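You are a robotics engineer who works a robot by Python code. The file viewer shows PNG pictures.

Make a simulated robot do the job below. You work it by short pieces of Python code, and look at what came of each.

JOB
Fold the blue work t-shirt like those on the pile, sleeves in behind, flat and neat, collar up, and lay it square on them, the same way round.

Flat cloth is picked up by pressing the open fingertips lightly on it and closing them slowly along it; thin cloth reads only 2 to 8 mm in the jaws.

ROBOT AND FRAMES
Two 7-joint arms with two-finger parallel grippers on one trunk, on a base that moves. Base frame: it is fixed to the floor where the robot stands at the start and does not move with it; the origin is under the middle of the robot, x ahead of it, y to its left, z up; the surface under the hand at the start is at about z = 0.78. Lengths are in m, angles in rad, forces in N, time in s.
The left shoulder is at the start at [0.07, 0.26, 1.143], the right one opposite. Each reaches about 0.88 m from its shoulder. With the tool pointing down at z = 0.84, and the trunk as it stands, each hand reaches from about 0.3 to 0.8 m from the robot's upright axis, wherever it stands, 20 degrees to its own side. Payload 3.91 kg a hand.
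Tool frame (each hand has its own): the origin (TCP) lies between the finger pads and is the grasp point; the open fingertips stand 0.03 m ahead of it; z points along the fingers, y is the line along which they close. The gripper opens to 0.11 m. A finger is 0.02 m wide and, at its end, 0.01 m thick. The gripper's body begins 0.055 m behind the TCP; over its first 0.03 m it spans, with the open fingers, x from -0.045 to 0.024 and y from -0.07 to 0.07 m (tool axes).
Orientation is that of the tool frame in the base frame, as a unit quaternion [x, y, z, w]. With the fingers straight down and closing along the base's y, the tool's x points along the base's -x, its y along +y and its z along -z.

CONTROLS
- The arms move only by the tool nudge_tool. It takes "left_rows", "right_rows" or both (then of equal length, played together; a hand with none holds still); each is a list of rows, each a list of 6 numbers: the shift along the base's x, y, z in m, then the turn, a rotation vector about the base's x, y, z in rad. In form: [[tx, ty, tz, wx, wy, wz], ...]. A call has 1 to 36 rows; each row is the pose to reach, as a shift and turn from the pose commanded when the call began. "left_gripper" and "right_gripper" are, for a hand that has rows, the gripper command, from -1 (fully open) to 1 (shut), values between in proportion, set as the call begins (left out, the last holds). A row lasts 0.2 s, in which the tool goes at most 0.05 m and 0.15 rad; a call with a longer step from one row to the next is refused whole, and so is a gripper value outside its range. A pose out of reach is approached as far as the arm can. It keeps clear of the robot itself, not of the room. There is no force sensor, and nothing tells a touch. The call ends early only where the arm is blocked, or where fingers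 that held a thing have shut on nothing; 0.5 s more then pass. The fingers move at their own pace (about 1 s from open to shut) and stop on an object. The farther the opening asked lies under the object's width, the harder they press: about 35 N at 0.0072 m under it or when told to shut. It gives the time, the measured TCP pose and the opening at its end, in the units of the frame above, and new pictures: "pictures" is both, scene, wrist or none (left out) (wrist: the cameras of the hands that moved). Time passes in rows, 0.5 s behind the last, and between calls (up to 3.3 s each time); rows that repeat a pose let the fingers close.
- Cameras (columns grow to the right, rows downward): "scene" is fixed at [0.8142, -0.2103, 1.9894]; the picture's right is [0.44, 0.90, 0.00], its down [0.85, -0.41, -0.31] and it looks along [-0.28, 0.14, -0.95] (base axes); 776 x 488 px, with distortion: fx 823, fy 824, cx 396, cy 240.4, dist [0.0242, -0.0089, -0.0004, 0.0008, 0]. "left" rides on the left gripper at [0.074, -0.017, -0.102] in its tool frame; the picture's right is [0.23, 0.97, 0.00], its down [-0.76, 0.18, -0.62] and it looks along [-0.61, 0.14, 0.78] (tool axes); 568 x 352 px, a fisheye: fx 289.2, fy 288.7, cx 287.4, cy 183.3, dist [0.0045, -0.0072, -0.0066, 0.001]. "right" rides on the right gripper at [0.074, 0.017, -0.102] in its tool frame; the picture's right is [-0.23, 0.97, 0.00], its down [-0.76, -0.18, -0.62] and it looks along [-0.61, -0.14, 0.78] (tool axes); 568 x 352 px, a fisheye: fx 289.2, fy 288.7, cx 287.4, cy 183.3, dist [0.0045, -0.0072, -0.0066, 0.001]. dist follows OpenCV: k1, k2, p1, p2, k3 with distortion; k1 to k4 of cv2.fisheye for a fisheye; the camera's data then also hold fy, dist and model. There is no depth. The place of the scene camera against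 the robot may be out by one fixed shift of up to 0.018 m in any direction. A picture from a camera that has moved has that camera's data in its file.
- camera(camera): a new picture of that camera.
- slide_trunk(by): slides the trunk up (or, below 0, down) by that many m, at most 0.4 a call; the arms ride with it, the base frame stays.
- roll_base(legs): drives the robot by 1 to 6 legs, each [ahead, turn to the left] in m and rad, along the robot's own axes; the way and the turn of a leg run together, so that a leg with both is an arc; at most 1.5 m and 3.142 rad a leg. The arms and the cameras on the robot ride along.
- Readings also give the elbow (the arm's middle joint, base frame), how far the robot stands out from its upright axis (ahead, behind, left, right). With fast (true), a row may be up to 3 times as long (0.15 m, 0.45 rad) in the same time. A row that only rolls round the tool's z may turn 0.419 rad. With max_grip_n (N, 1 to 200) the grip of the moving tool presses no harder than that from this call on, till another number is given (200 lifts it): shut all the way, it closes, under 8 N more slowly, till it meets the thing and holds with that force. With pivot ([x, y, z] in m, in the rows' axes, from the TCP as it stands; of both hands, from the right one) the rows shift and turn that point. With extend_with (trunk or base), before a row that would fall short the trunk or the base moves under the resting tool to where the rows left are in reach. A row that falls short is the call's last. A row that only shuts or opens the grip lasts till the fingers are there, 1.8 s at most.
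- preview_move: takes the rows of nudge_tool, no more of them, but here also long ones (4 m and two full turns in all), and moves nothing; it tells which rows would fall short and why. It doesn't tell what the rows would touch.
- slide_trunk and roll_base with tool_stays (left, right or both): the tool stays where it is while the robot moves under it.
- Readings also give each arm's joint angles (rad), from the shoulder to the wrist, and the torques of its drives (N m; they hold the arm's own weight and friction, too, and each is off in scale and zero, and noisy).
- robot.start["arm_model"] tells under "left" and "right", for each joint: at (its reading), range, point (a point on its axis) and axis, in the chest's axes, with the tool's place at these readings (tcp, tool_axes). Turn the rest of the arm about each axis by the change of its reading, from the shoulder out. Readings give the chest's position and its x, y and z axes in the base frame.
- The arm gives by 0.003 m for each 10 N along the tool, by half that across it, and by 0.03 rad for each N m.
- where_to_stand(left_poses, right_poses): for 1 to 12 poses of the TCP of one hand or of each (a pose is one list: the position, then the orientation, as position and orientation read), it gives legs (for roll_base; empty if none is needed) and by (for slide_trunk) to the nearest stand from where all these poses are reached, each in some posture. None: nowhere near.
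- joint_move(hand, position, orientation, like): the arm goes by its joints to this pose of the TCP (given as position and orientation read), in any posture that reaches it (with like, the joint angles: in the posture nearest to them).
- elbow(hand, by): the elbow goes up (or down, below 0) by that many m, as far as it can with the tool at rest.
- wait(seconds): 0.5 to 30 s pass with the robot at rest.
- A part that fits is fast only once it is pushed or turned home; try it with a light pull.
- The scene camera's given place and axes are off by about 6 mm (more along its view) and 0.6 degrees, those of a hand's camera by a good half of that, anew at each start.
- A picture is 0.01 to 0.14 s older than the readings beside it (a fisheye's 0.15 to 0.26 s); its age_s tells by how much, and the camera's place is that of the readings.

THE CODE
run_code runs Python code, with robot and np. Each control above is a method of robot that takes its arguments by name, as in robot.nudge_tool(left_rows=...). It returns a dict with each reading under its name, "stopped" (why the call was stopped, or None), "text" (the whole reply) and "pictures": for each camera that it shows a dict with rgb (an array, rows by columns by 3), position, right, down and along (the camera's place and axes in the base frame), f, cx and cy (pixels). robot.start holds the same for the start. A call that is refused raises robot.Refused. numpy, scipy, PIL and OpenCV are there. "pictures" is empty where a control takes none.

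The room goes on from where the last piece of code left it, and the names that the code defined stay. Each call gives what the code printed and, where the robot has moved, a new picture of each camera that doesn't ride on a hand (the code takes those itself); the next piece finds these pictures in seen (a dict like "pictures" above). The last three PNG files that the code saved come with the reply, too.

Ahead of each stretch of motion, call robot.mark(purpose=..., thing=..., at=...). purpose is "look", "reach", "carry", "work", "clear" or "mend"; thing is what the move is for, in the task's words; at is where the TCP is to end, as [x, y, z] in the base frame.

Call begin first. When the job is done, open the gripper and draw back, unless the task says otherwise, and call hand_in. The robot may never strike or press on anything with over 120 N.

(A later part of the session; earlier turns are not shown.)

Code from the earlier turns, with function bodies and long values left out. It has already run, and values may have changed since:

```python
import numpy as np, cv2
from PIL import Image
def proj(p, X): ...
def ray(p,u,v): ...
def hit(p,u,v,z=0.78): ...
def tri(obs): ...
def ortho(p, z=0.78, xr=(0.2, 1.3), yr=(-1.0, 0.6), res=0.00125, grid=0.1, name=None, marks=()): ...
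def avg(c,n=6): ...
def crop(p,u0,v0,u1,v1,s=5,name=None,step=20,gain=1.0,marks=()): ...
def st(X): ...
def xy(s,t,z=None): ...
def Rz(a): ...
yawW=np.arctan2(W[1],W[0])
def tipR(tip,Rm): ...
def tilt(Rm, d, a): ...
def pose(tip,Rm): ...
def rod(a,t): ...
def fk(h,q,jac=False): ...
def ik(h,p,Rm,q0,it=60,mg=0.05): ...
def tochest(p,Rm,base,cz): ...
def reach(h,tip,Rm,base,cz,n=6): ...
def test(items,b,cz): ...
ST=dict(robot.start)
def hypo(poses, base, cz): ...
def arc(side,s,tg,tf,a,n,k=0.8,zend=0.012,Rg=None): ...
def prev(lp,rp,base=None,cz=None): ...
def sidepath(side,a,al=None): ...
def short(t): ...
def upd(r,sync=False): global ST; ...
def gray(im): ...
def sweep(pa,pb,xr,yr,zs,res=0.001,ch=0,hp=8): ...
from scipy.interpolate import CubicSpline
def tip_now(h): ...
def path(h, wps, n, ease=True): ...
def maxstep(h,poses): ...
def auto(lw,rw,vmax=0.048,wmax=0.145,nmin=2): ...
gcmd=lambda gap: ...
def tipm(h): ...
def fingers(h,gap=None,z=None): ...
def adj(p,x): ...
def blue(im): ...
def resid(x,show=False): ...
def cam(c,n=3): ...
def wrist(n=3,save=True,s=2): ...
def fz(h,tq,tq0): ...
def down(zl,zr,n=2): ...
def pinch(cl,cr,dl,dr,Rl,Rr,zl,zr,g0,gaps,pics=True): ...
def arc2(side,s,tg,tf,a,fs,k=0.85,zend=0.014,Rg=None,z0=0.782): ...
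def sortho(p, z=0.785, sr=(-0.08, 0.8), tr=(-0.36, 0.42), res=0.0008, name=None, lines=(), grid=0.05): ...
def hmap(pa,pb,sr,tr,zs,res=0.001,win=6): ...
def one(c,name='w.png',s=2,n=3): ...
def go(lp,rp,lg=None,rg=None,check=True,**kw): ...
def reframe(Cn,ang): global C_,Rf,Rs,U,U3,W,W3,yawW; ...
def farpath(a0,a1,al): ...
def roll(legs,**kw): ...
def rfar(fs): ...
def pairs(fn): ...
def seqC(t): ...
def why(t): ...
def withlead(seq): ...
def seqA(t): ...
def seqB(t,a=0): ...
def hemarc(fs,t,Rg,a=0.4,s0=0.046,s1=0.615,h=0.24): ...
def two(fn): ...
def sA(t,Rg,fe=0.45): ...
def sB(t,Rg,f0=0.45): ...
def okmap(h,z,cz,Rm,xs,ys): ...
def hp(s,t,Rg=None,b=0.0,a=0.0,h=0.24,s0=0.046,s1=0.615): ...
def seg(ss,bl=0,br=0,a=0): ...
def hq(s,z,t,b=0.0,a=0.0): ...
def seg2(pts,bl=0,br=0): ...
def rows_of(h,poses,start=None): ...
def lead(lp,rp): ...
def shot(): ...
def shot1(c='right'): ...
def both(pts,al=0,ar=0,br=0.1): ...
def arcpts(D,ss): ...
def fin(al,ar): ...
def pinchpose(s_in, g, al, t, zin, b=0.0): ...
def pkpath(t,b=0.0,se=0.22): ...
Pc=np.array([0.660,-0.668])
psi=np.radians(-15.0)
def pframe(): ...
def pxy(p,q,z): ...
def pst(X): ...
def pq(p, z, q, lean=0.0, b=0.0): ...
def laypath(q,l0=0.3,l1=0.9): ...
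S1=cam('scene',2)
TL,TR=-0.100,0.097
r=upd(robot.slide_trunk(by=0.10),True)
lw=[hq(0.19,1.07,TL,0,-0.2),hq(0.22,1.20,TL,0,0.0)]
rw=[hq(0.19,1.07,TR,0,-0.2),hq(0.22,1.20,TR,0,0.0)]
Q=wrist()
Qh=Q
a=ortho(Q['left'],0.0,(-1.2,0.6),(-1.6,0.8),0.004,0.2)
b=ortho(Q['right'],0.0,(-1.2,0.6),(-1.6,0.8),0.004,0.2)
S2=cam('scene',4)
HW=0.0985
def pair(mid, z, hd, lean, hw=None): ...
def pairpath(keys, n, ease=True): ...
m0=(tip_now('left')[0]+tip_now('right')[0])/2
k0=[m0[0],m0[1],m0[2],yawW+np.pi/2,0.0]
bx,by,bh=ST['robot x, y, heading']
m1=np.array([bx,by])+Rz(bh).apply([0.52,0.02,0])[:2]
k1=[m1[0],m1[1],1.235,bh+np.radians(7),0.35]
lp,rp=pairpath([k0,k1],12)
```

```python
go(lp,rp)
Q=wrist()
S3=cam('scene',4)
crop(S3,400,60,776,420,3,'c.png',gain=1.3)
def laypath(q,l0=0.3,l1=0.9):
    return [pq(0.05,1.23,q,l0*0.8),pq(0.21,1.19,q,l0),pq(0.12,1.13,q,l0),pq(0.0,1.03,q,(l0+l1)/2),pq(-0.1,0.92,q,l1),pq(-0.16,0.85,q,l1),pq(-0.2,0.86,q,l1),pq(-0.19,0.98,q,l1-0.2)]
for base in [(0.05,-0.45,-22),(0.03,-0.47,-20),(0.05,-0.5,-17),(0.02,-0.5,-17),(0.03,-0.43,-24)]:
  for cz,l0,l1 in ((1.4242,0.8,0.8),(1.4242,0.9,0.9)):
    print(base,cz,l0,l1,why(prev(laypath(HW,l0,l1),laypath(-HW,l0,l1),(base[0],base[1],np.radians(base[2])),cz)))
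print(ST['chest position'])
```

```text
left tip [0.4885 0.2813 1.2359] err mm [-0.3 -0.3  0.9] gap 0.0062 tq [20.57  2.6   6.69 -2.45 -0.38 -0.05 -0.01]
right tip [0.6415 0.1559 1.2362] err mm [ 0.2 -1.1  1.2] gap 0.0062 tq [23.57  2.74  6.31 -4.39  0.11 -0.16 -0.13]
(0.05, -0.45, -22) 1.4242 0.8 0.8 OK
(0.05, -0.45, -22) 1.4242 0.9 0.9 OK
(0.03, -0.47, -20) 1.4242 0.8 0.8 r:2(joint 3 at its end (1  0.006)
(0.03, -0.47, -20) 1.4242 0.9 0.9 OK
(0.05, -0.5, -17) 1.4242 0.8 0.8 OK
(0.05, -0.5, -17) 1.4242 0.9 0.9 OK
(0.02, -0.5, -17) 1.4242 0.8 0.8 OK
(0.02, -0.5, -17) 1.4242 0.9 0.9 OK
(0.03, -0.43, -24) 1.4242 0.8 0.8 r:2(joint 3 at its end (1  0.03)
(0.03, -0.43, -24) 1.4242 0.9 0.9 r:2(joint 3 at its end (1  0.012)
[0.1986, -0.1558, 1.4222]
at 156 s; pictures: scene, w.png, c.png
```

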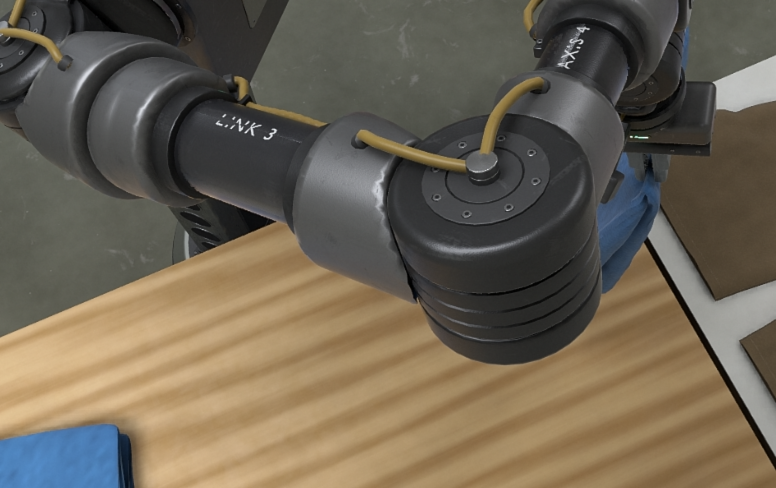

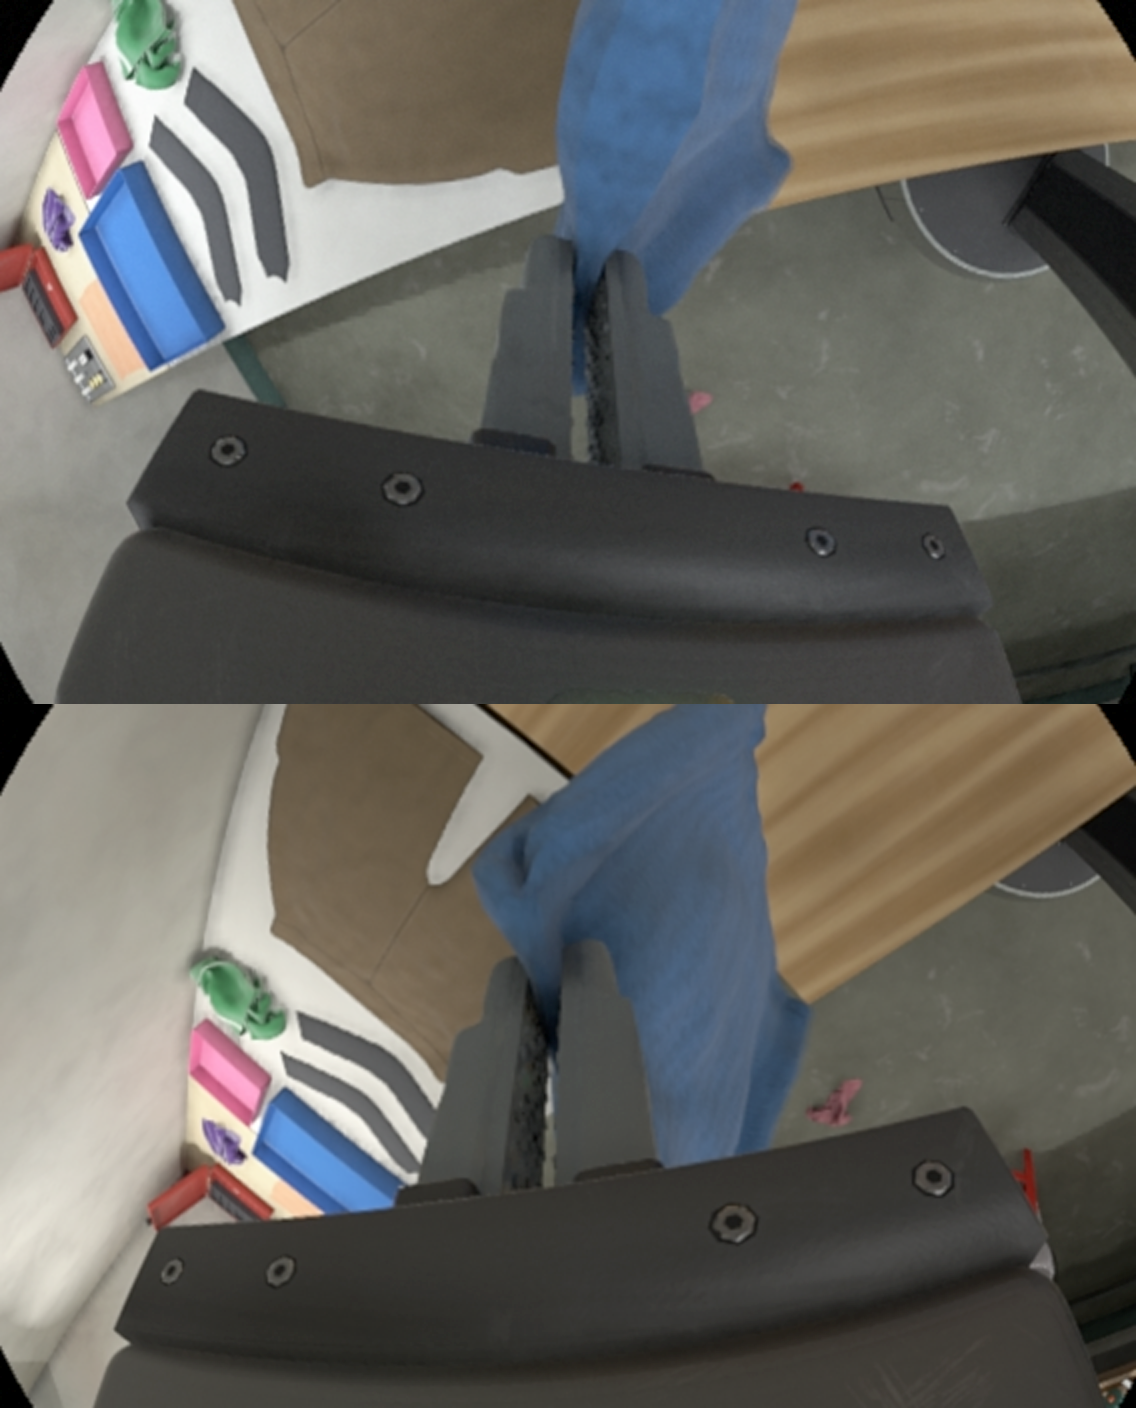

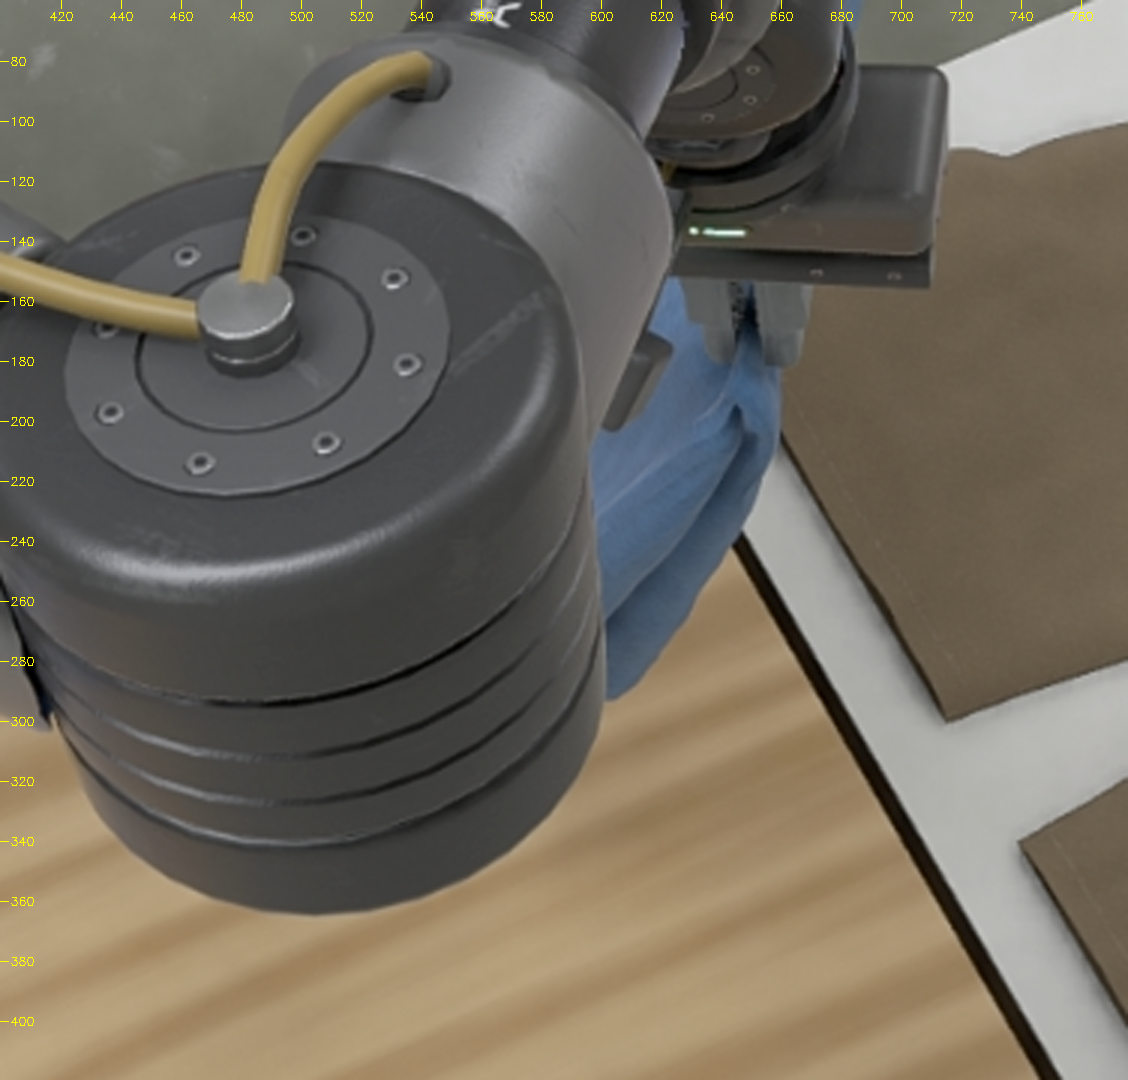

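```python
roll([[-0.387,0.0],[0.0,float(np.radians(-20)-ST['robot x, y, heading'][2])],[0.139,0.0]])
print(ST['left_finger_gap'],ST['right_finger_gap'],ST['chest position'],ST['clock'])
Q=wrist()
S4_=cam('scene',4)
print(pst(tipm('left')),pst(tipm('right')))
```

```text
base [0.0526, -0.4717, -0.342] stopped None tips [ 0.5662 -0.5361  1.2389] [ 0.5214 -0.7289  1.2388]
0.0062 0.0062 [0.0452, -0.47, 1.4223] 162.8
[-0.1247  0.1032] [-0.1181 -0.0947]
at 165 s; pictures: scene, w.png
```

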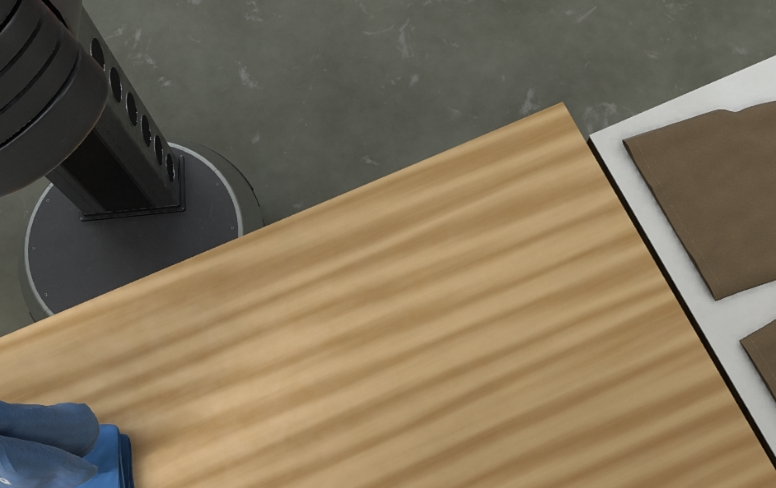

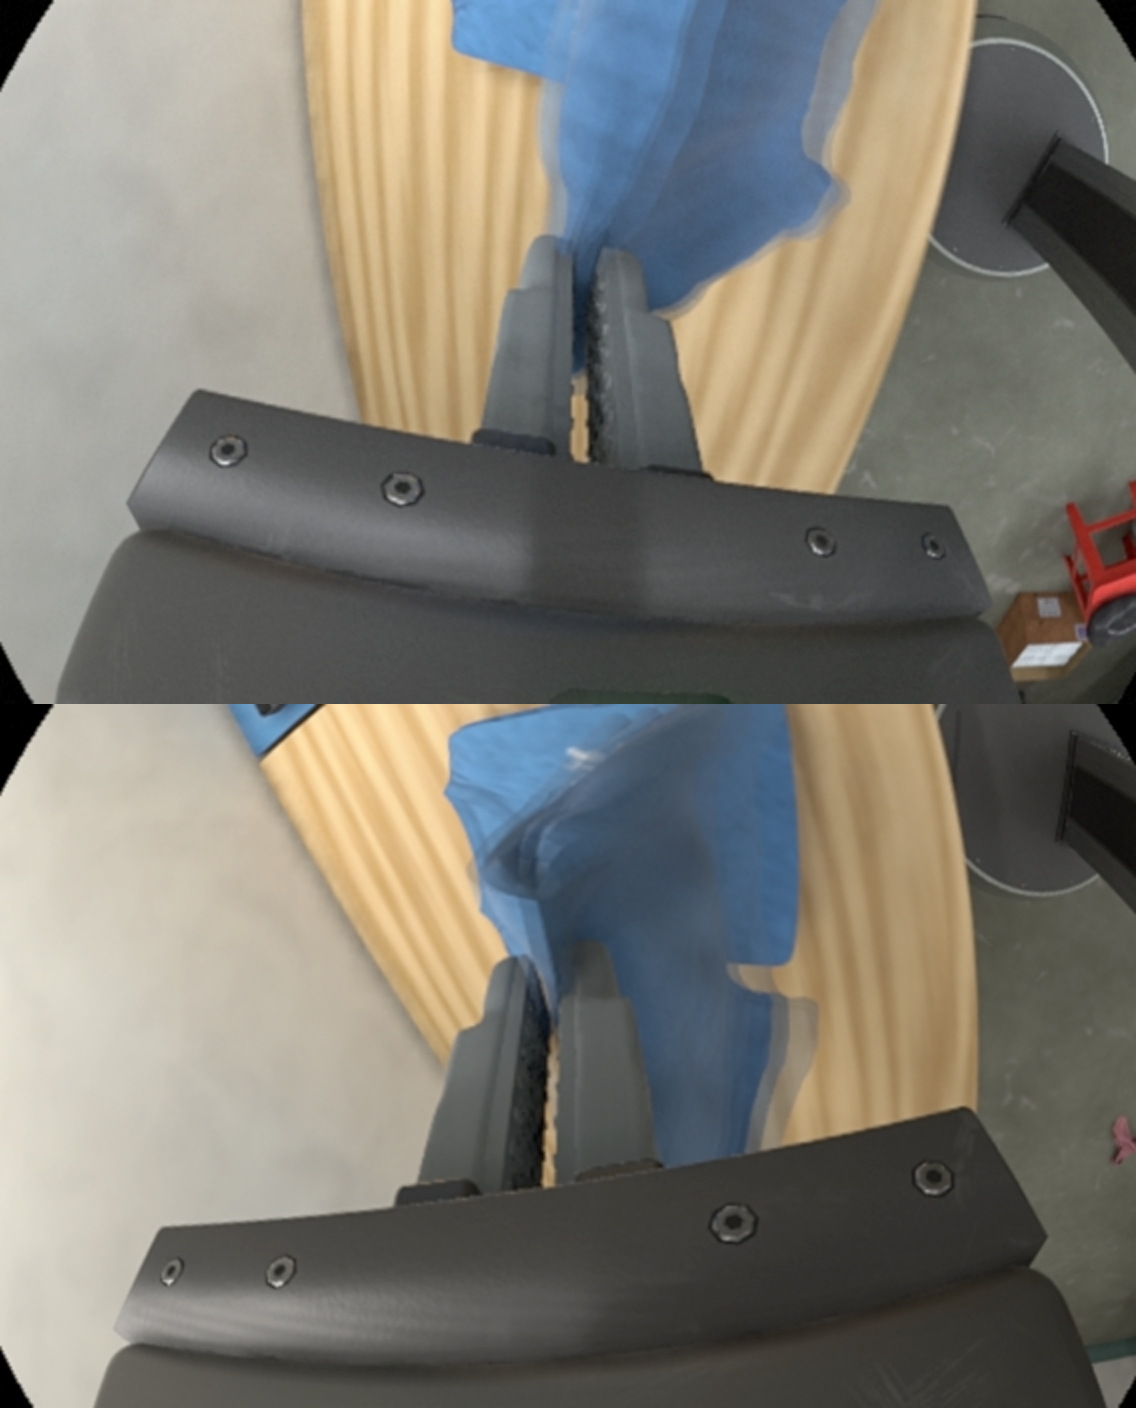

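```python
def portho(p,z=0.832,pr=(-0.26,0.28),qr=(-0.24,0.24),res=0.0008,name=None,grid=0.05,box=True):
    # pile frame picture: up = p (collar), left = q
    A,B=pframe()
    ps=np.arange(pr[1],pr[0],-res); qs=np.arange(qr[1],qr[0],-res); QQ,PP=np.meshgrid(qs,ps)
    X=np.stack([Pc[0]+PP*A[0]+QQ*B[0],Pc[1]+PP*A[1]+QQ*B[1],np.full_like(PP,z)],-1)
    uv=proj(p,X).astype(np.float32); im=cv2.remap(p['rgb'],uv[...,0],uv[...,1],cv2.INTER_CUBIC)
    im=np.clip(255*(im/255.)**(1/1.1),0,255).astype(np.uint8); ov=im.copy()
    if grid:
        for a in np.arange(np.ceil(pr[0]/grid)*grid,pr[1],grid):
            r=int(round((pr[1]-a)/res)); cv2.line(ov,(0,r),(im.shape[1],r),(255,255,255),1)
        for b in np.arange(np.ceil(qr[0]/grid)*grid,qr[1],grid):
            c=int(round((qr[1]-b)/res)); cv2.line(ov,(c,0),(c,im.shape[0]),(255,255,255),1)
        if box: cv2.rectangle(ov,(int((qr[1]-0.136)/res),int((pr[1]-0.158)/res)),(int((qr[1]+0.136)/res),int((pr[1]+0.158)/res)),(255,0,0),1)
        im=cv2.addWeighted(ov,0.3,im,0.7,0)
        for a in np.arange(np.ceil(pr[0]/grid)*grid,pr[1],grid): cv2.putText(im,f'{a:.2f}',(2,int((pr[1]-a)/res)-2),0,0.4,(255,255,0),1)
        for b in np.arange(np.ceil(qr[0]/grid)*grid,qr[1],grid): cv2.putText(im,f'{b:.2f}',(int((qr[1]-b)/res)+2,12),0,0.4,(255,255,0),1)
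    if name: Image.fromarray(im).save(name)
    return im
Q=wrist(); Qp1=Q
S4_=cam('scene',3)
a=portho(Q['left']); b=portho(Q['right']); c=portho(S1); d=portho(Qh['left'])
Image.fromarray(np.vstack([np.hstack([a,b]),np.hstack([c,d])])).save('o.png')
crop(S4_,0,370,180,488,6,'c.png',gain=1.2)
```

```text
at 166 s; pictures: w.png, o.png, c.png
```

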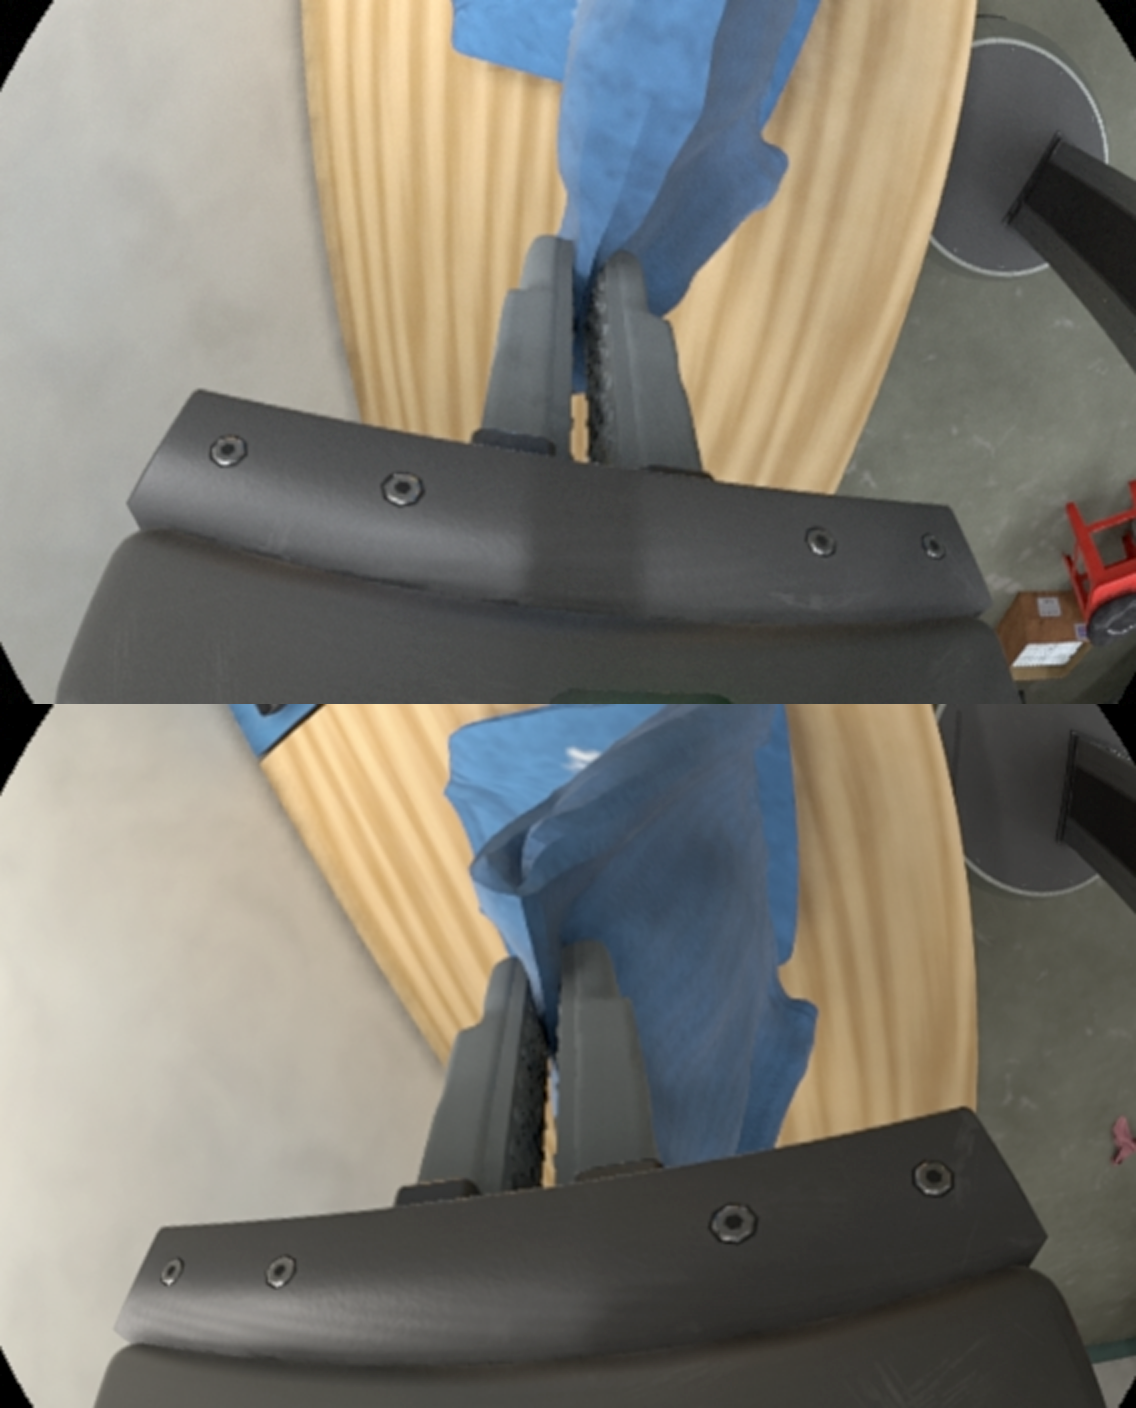

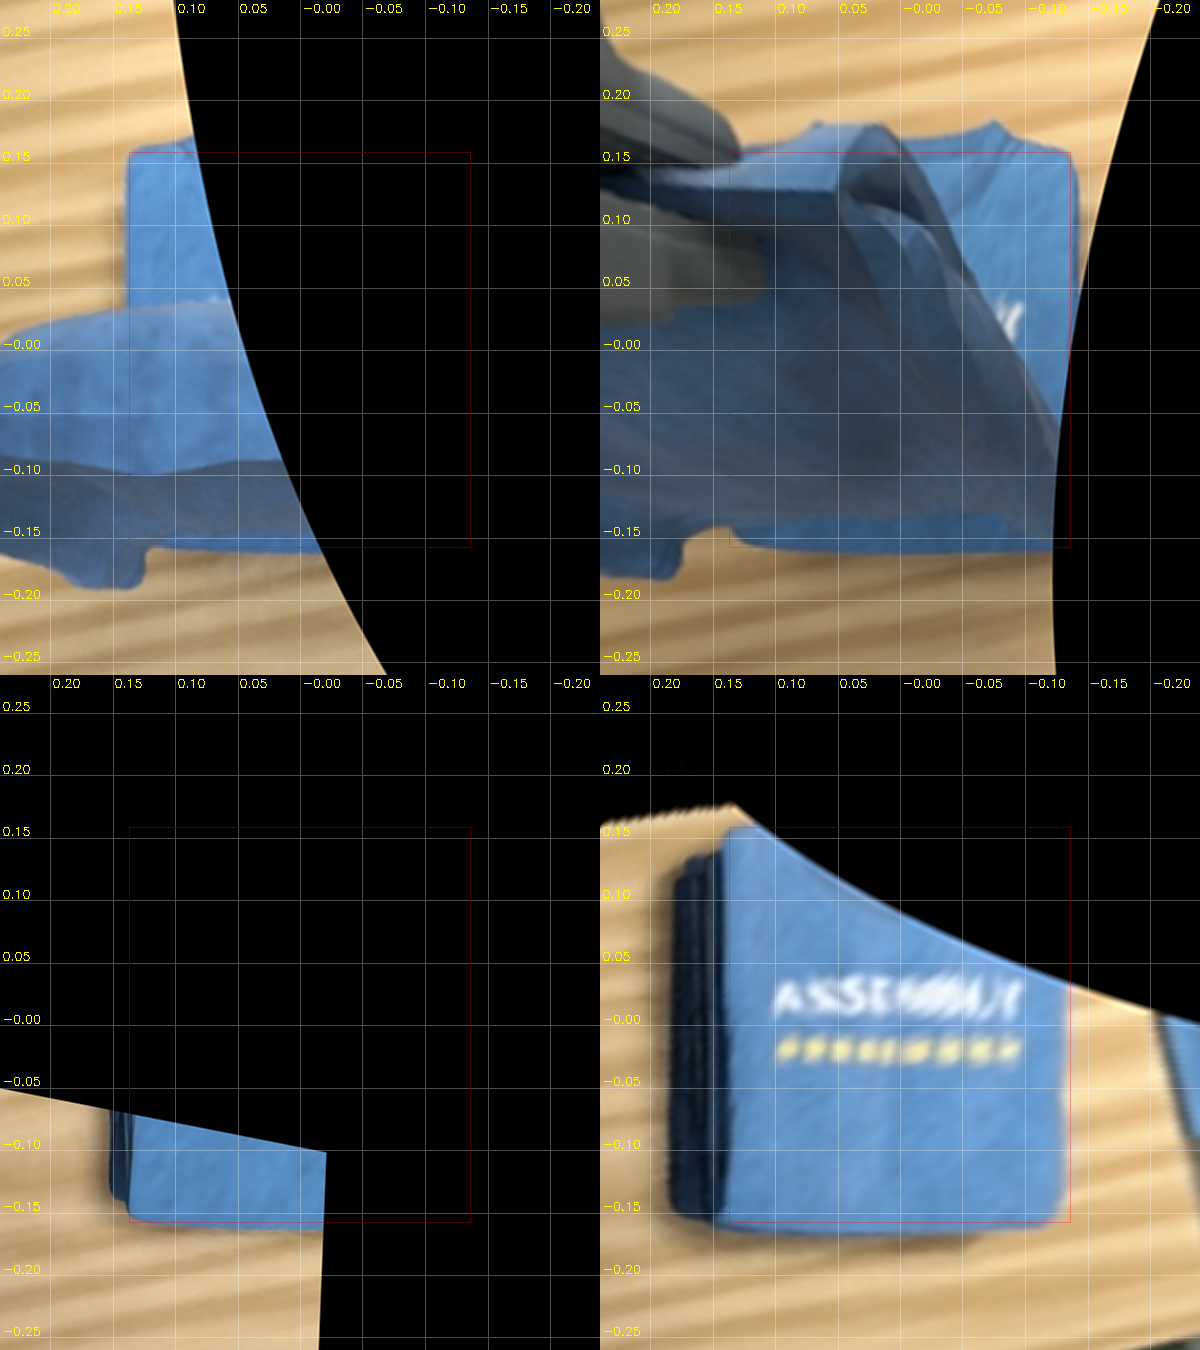

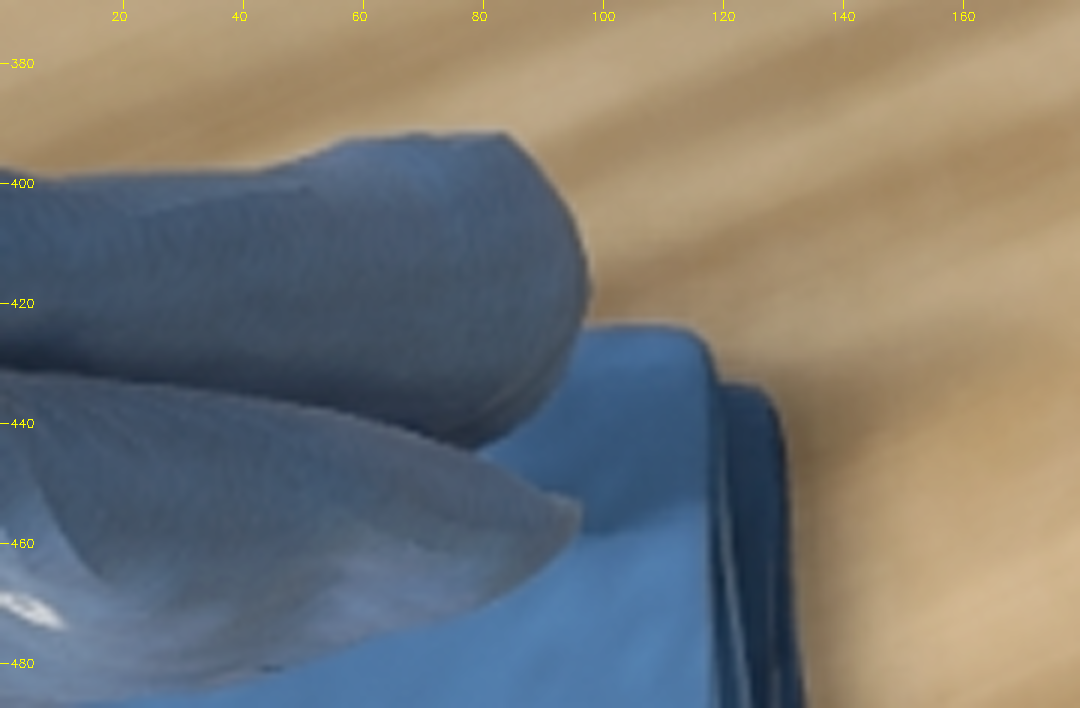

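```python
QM=-0.003
def key(p,z,lean,q=None,dpsi=0.0):
    X=pxy(p,QM if q is None else q,z); return [X[0],X[1],z,psi+dpsi,lean]
def keynow():
    (a,Ra_),(b,_)=tip_now('left'),tip_now('right'); m=(a+b)/2; d=a-b
    hd=np.arctan2(d[1],d[0])-np.pi/2; zt=Ra_.apply([0,0,1])
    return [m[0],m[1],m[2],hd,np.arctan2(zt[0]*np.cos(hd)+zt[1]*np.sin(hd),-zt[2])]
print(keynow(),np.linalg.norm(tip_now('left')[0]-tip_now('right')[0]))
for L0,PF in ((0.9,0.235),(1.0,0.235),(0.9,0.22),(1.0,0.25)):
    ks=[keynow(),key(0.10,1.225,0.75),key(PF-0.01,1.19,L0),key(PF,1.13,L0)]
    lp,rp=pairpath(ks,14)
    k2=[key(PF,1.13,L0),key(0.15,1.10,L0),key(0.07,1.04,0.9),key(-0.02,0.96,0.9),key(-0.095,0.885,0.9),key(-0.142,0.85,0.9),key(-0.20,0.855,0.9)]
    l2,r2=pairpath(k2,16)
    print(L0,PF,why(prev(lp+l2,rp+r2)),maxstep('left',lp))
```

```text
[np.float64(0.5438248801278164), np.float64(-0.632488550872644), np.float64(1.2388659206210042), np.float64(-0.22819704711046374), np.float64(0.35105078196324857)] 0.19796924970844454
0.9 0.235 r:14(joint 3 at its end (1  0.017) (np.float64(0.044487043399296954), 0.06732241518983832)
1.0 0.235 OK (np.float64(0.043920372589675294), 0.09194431885131914)
0.9 0.22 OK (np.float64(0.04210010603598637), 0.06739563779697282)
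1.0 0.25 r:13,14(joint 3 at its end (1  0.012) (np.float64(0.04623806285407294), 0.0887175086093792)
at 166 s; pictures: scene
```

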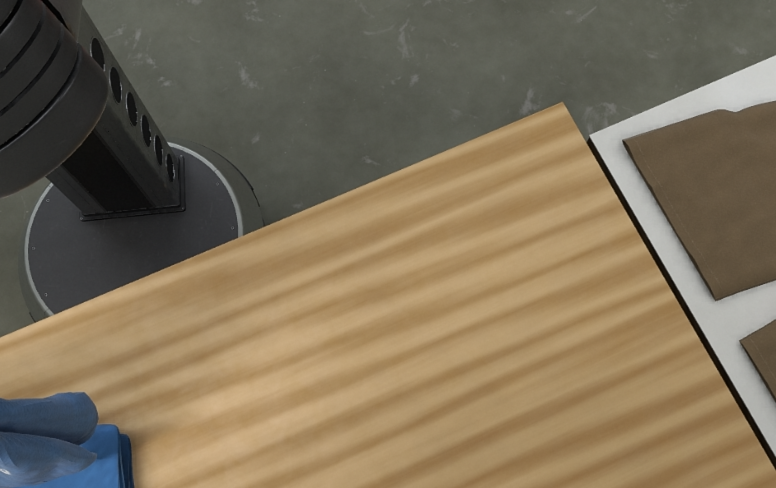

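```python
ks=[keynow(),key(0.08,1.232,0.72),key(0.19,1.215,0.95),key(0.23,1.18,1.0)]
lp,rp=pairpath(ks,16)
go(lp,rp)
Q=wrist(n=1)
print(ST['chest position'])
```

```text
left tip [ 0.9119 -0.6369  1.1777] err mm [ 5.  -1.6 -2.3] gap 0.0062 tq [28.81  1.89  4.91 -3.87  1.06 -0.61 -0.05]
right tip [ 0.861  -0.8278  1.177 ] err mm [ 5.1 -2.2 -3. ] gap 0.0062 tq [32.7   2.22  3.55 -7.56  1.54 -0.44 -0.2 ]
[0.0515, -0.4717, 1.4235]
at 171 s; pictures: scene, w.png
```

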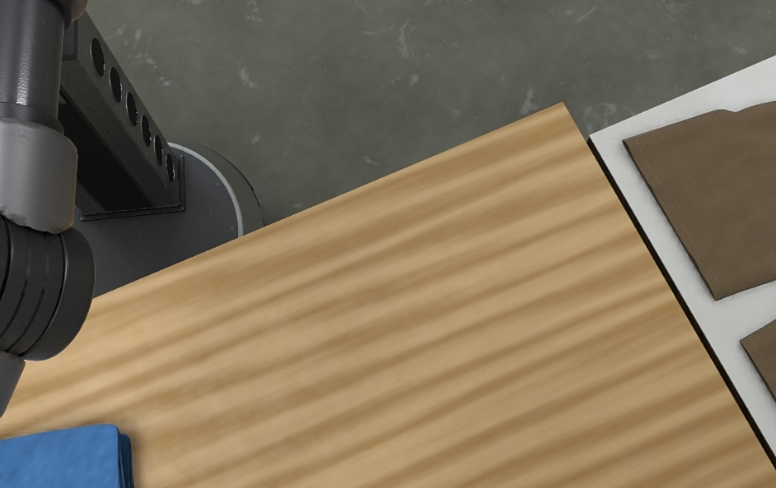

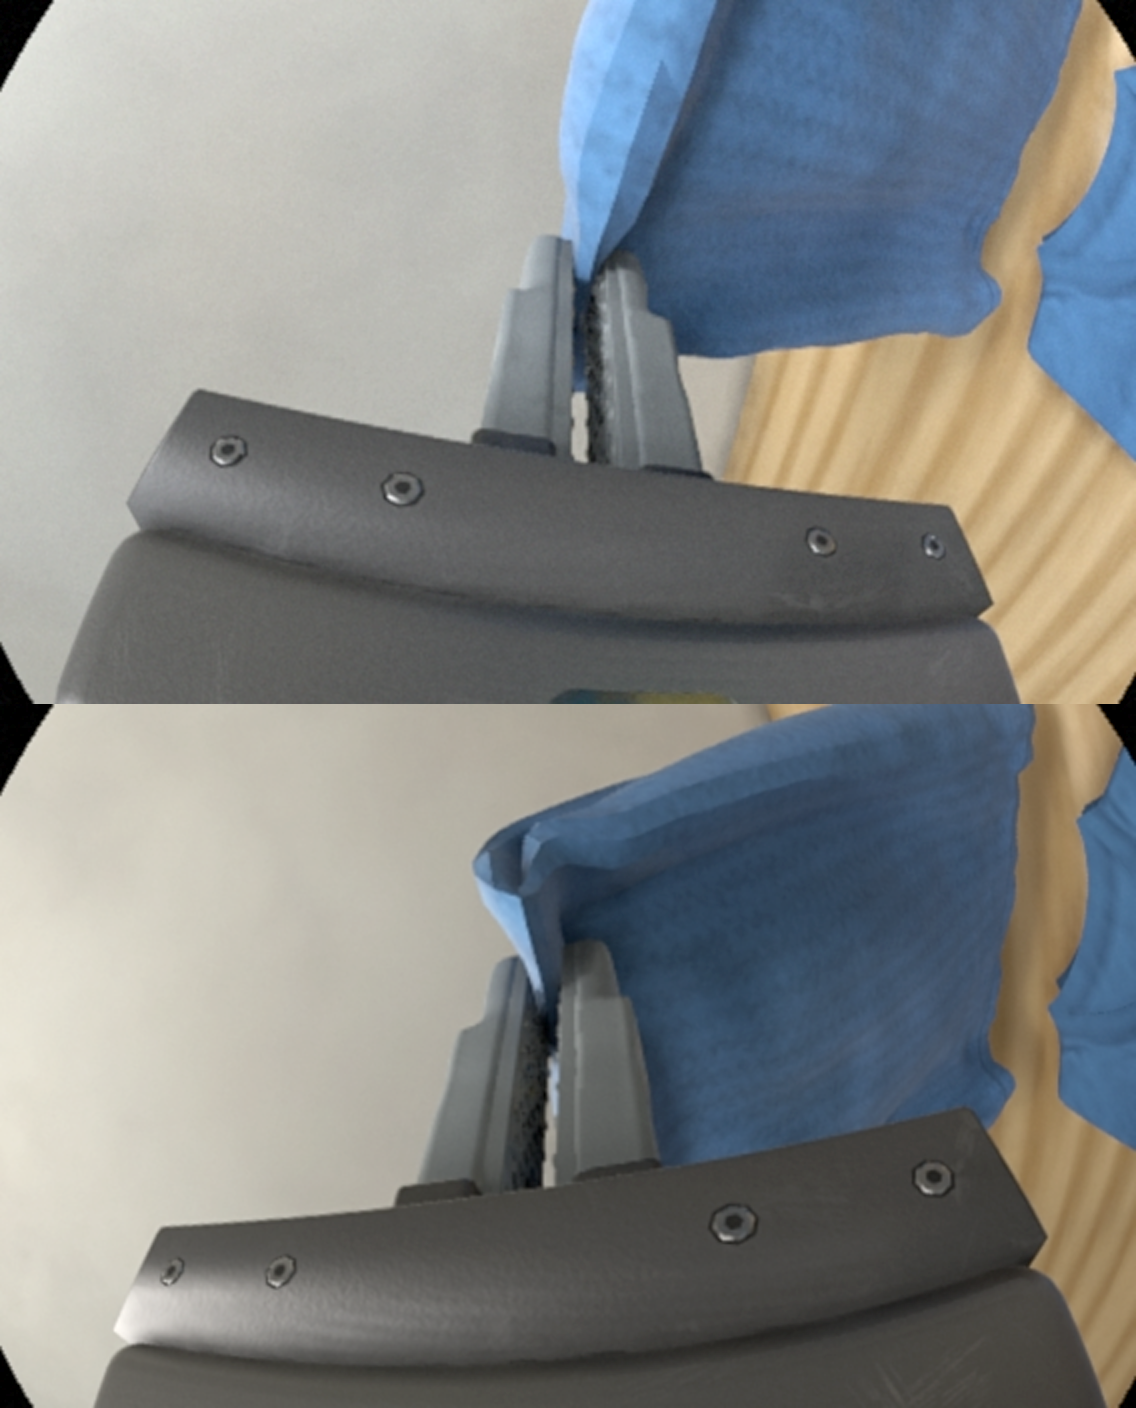

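```python
Q=wrist(n=1)
a=crop(Q['left'],430,20,568,220,5,gain=1.3); b=crop(Q['right'],430,20,568,220,5,gain=1.3)
Image.fromarray(np.hstack([a,b])).save('c.png')
X,e=tri([(Q['left'],500,147.5),(Q['right'],507.5,189.5)]); print(pst(X),X[2],e)
X,e=tri([(Q['left'],519,123),(Q['right'],524,152)]); print('neck',pst(X),X[2],e)
X,e=tri([(Q['left'],514,173),(Q['right'],529,196)]); print('corner',pst(X),X[2],e)
```

```text
[0.1892 0.1048] 0.879578878584456 [array([0.1, 0.1]), array([-0.1, -0.1])]
neck [0.1905 0.0695] 0.8239290223265426 [array([0.2, 0.2]), array([-0.2, -0.1])]
corner [0.158  0.1303] 0.8356580747706467 [array([-0.1, -0.1]), array([0.1, 0.1])]
at 171 s; pictures: w.png, c.png
```

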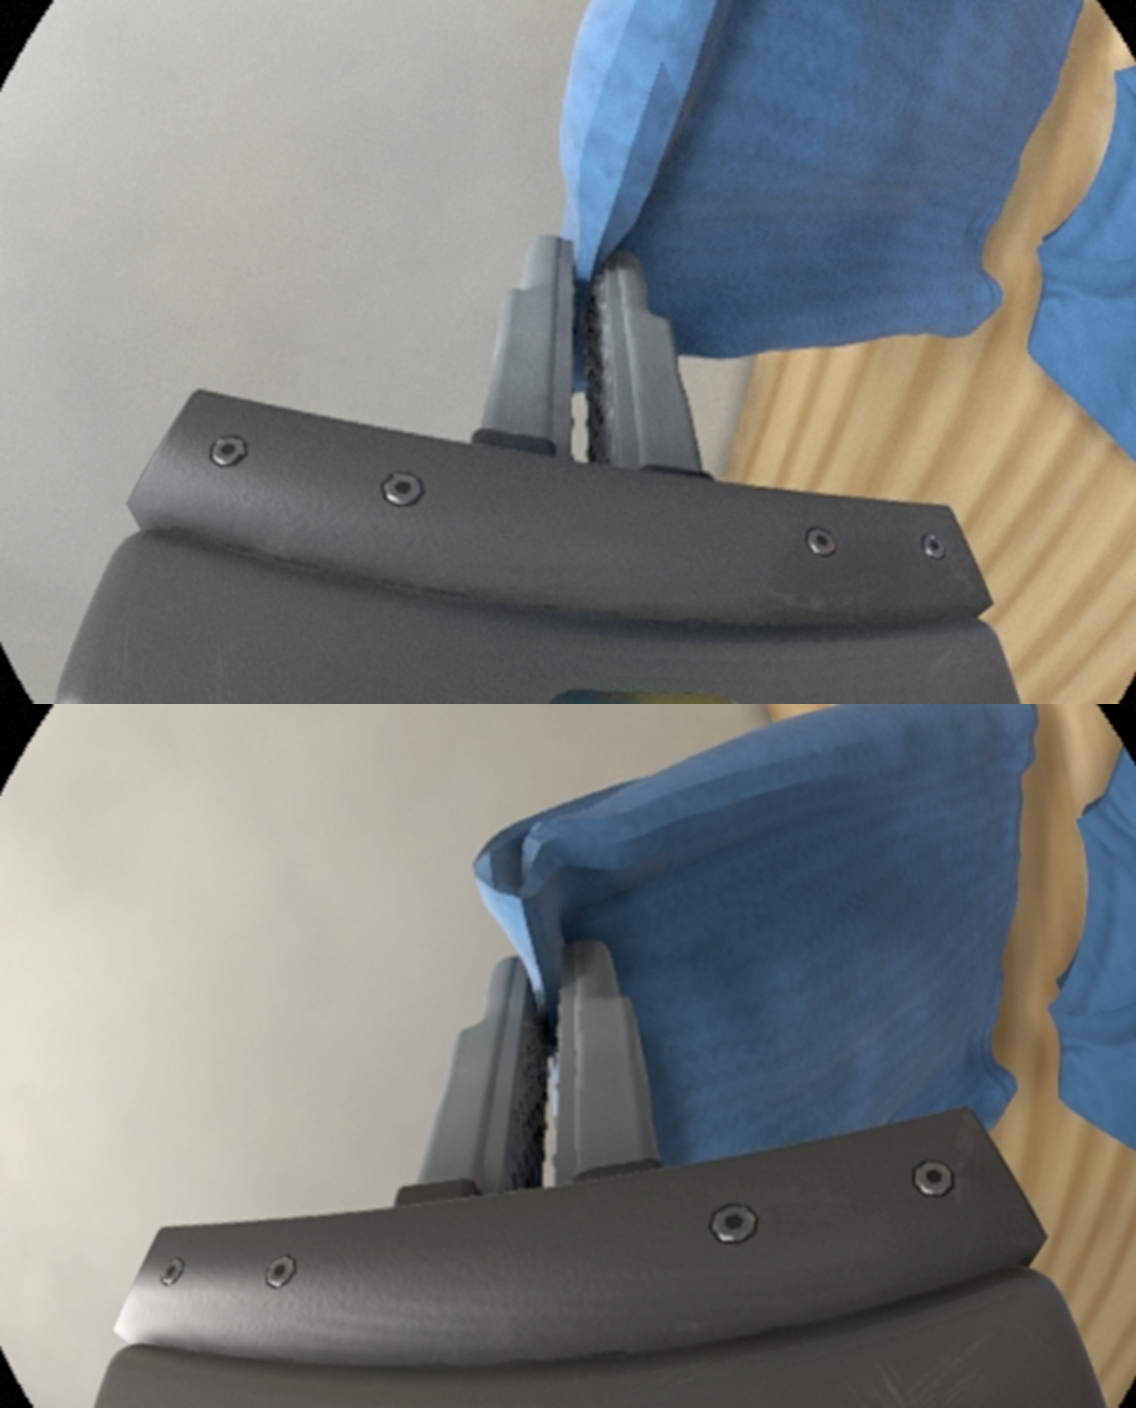

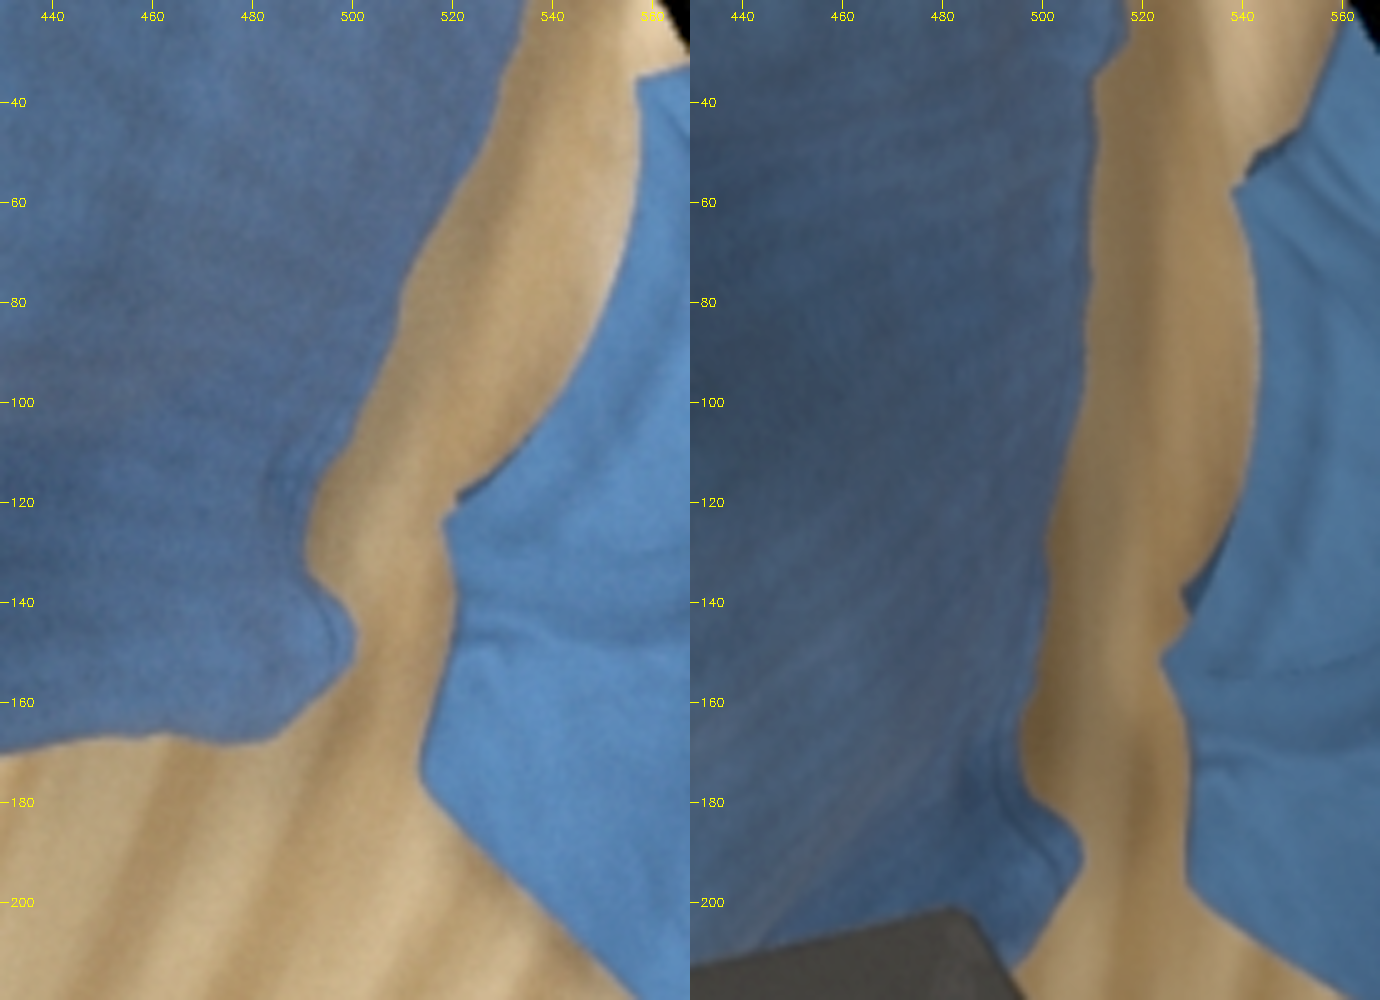

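```python
ks=[keynow(),key(0.228,1.145,1.0),key(0.212,1.118,1.0),key(0.16,1.098,1.0),key(0.11,1.068,0.97)]
lp,rp=pairpath(ks,10)
go(lp,rp)
Q=wrist(n=1)
```

```text
left tip [ 0.7961 -0.6059  1.066 ] err mm [ 5.2 -1.6 -2. ] gap 0.0062 tq [25.68  1.42  6.24 -1.51  0.76 -0.6  -0.09]
right tip [ 0.7447 -0.7965  1.0649] err mm [ 4.7 -2.  -3.1] gap 0.0062 tq [29.53  0.76  6.47 -3.76  1.2  -0.53 -0.18]
at 174 s; pictures: scene, w.png
```

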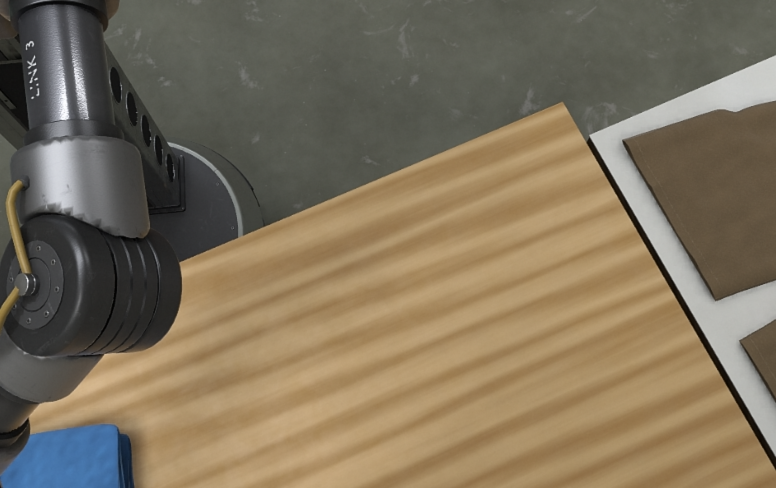

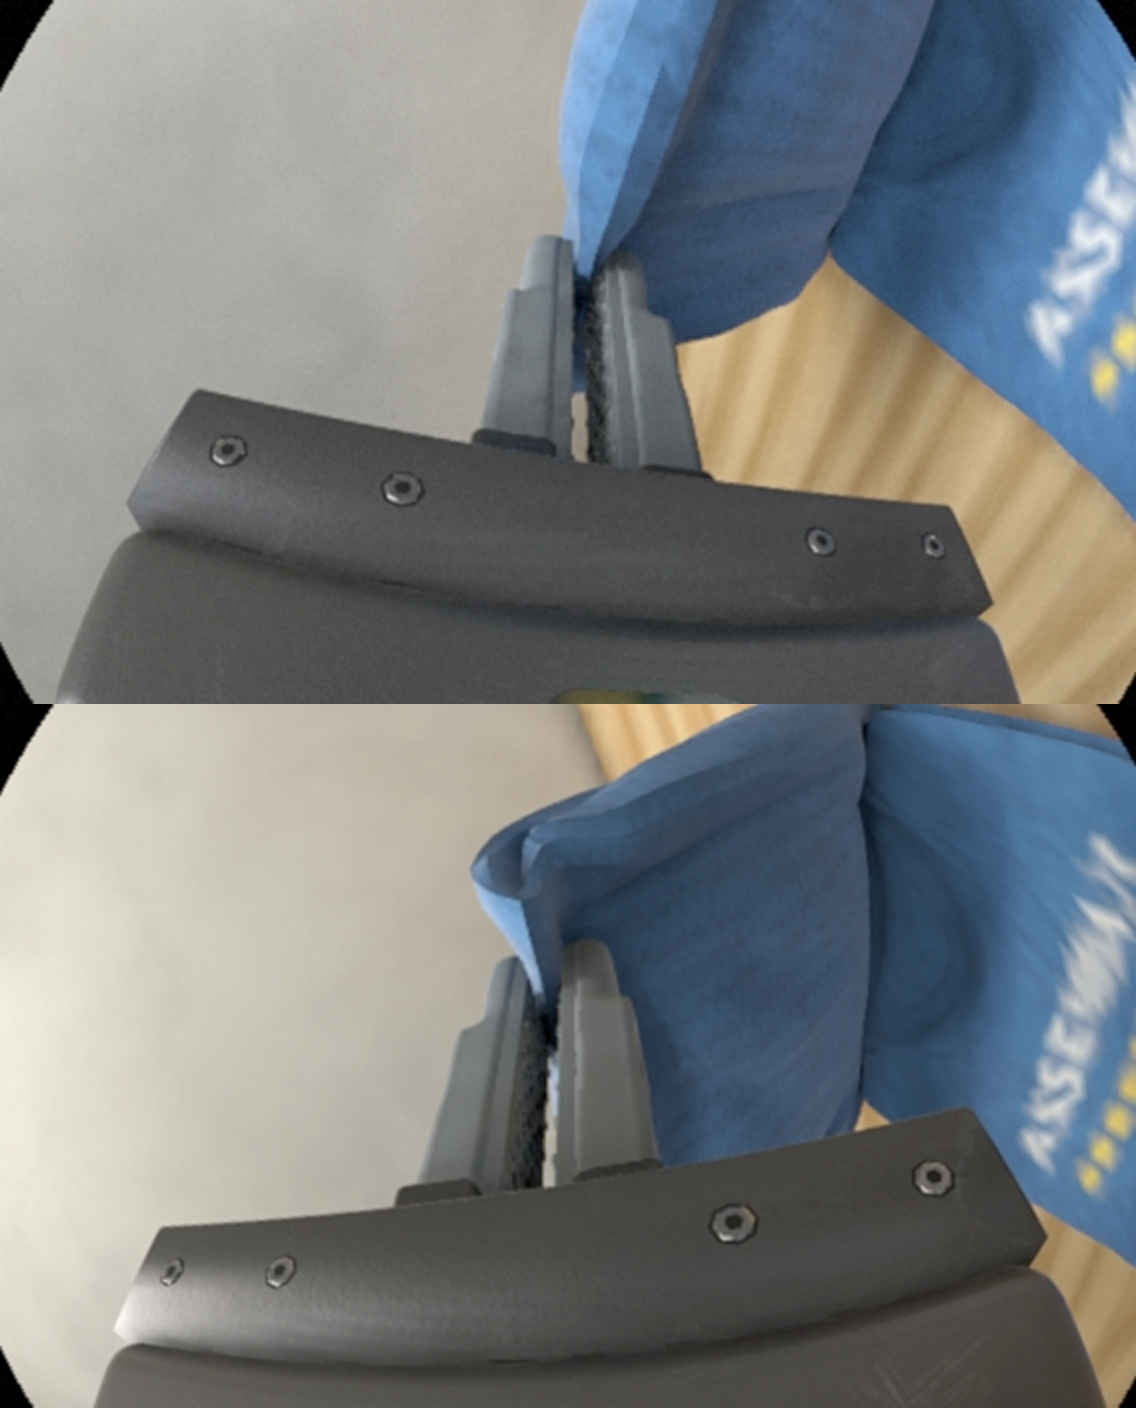

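```python
ks=[keynow(),key(0.035,1.055,0.94),key(-0.045,0.985,0.9),key(-0.10,0.905,0.9)]
lp,rp=pairpath(ks,11)
go(lp,rp)
Q=wrist(n=2)
a=portho(Q['left'],0.845); b=portho(Q['right'],0.845)
Image.fromarray(np.hstack([a,b])).save('o.png')
print(pst(tipm('left')),pst(tipm('right')))
```

```text
left tip [ 0.5932 -0.5514  0.9021] err mm [ 5.1 -1.5 -2.9] gap 0.0062 tq [20.02  0.06  5.47  2.39  0.11 -0.5  -0.11]
right tip [ 0.5425 -0.7421  0.9019] err mm [ 5.4 -2.  -3.1] gap 0.0062 tq [23.11  1.42  4.29  1.28  0.71 -0.49 -0.2 ]
[-0.0947  0.0954] [-0.0943 -0.102 ]
at 178 s; pictures: scene, w.png, o.png
```

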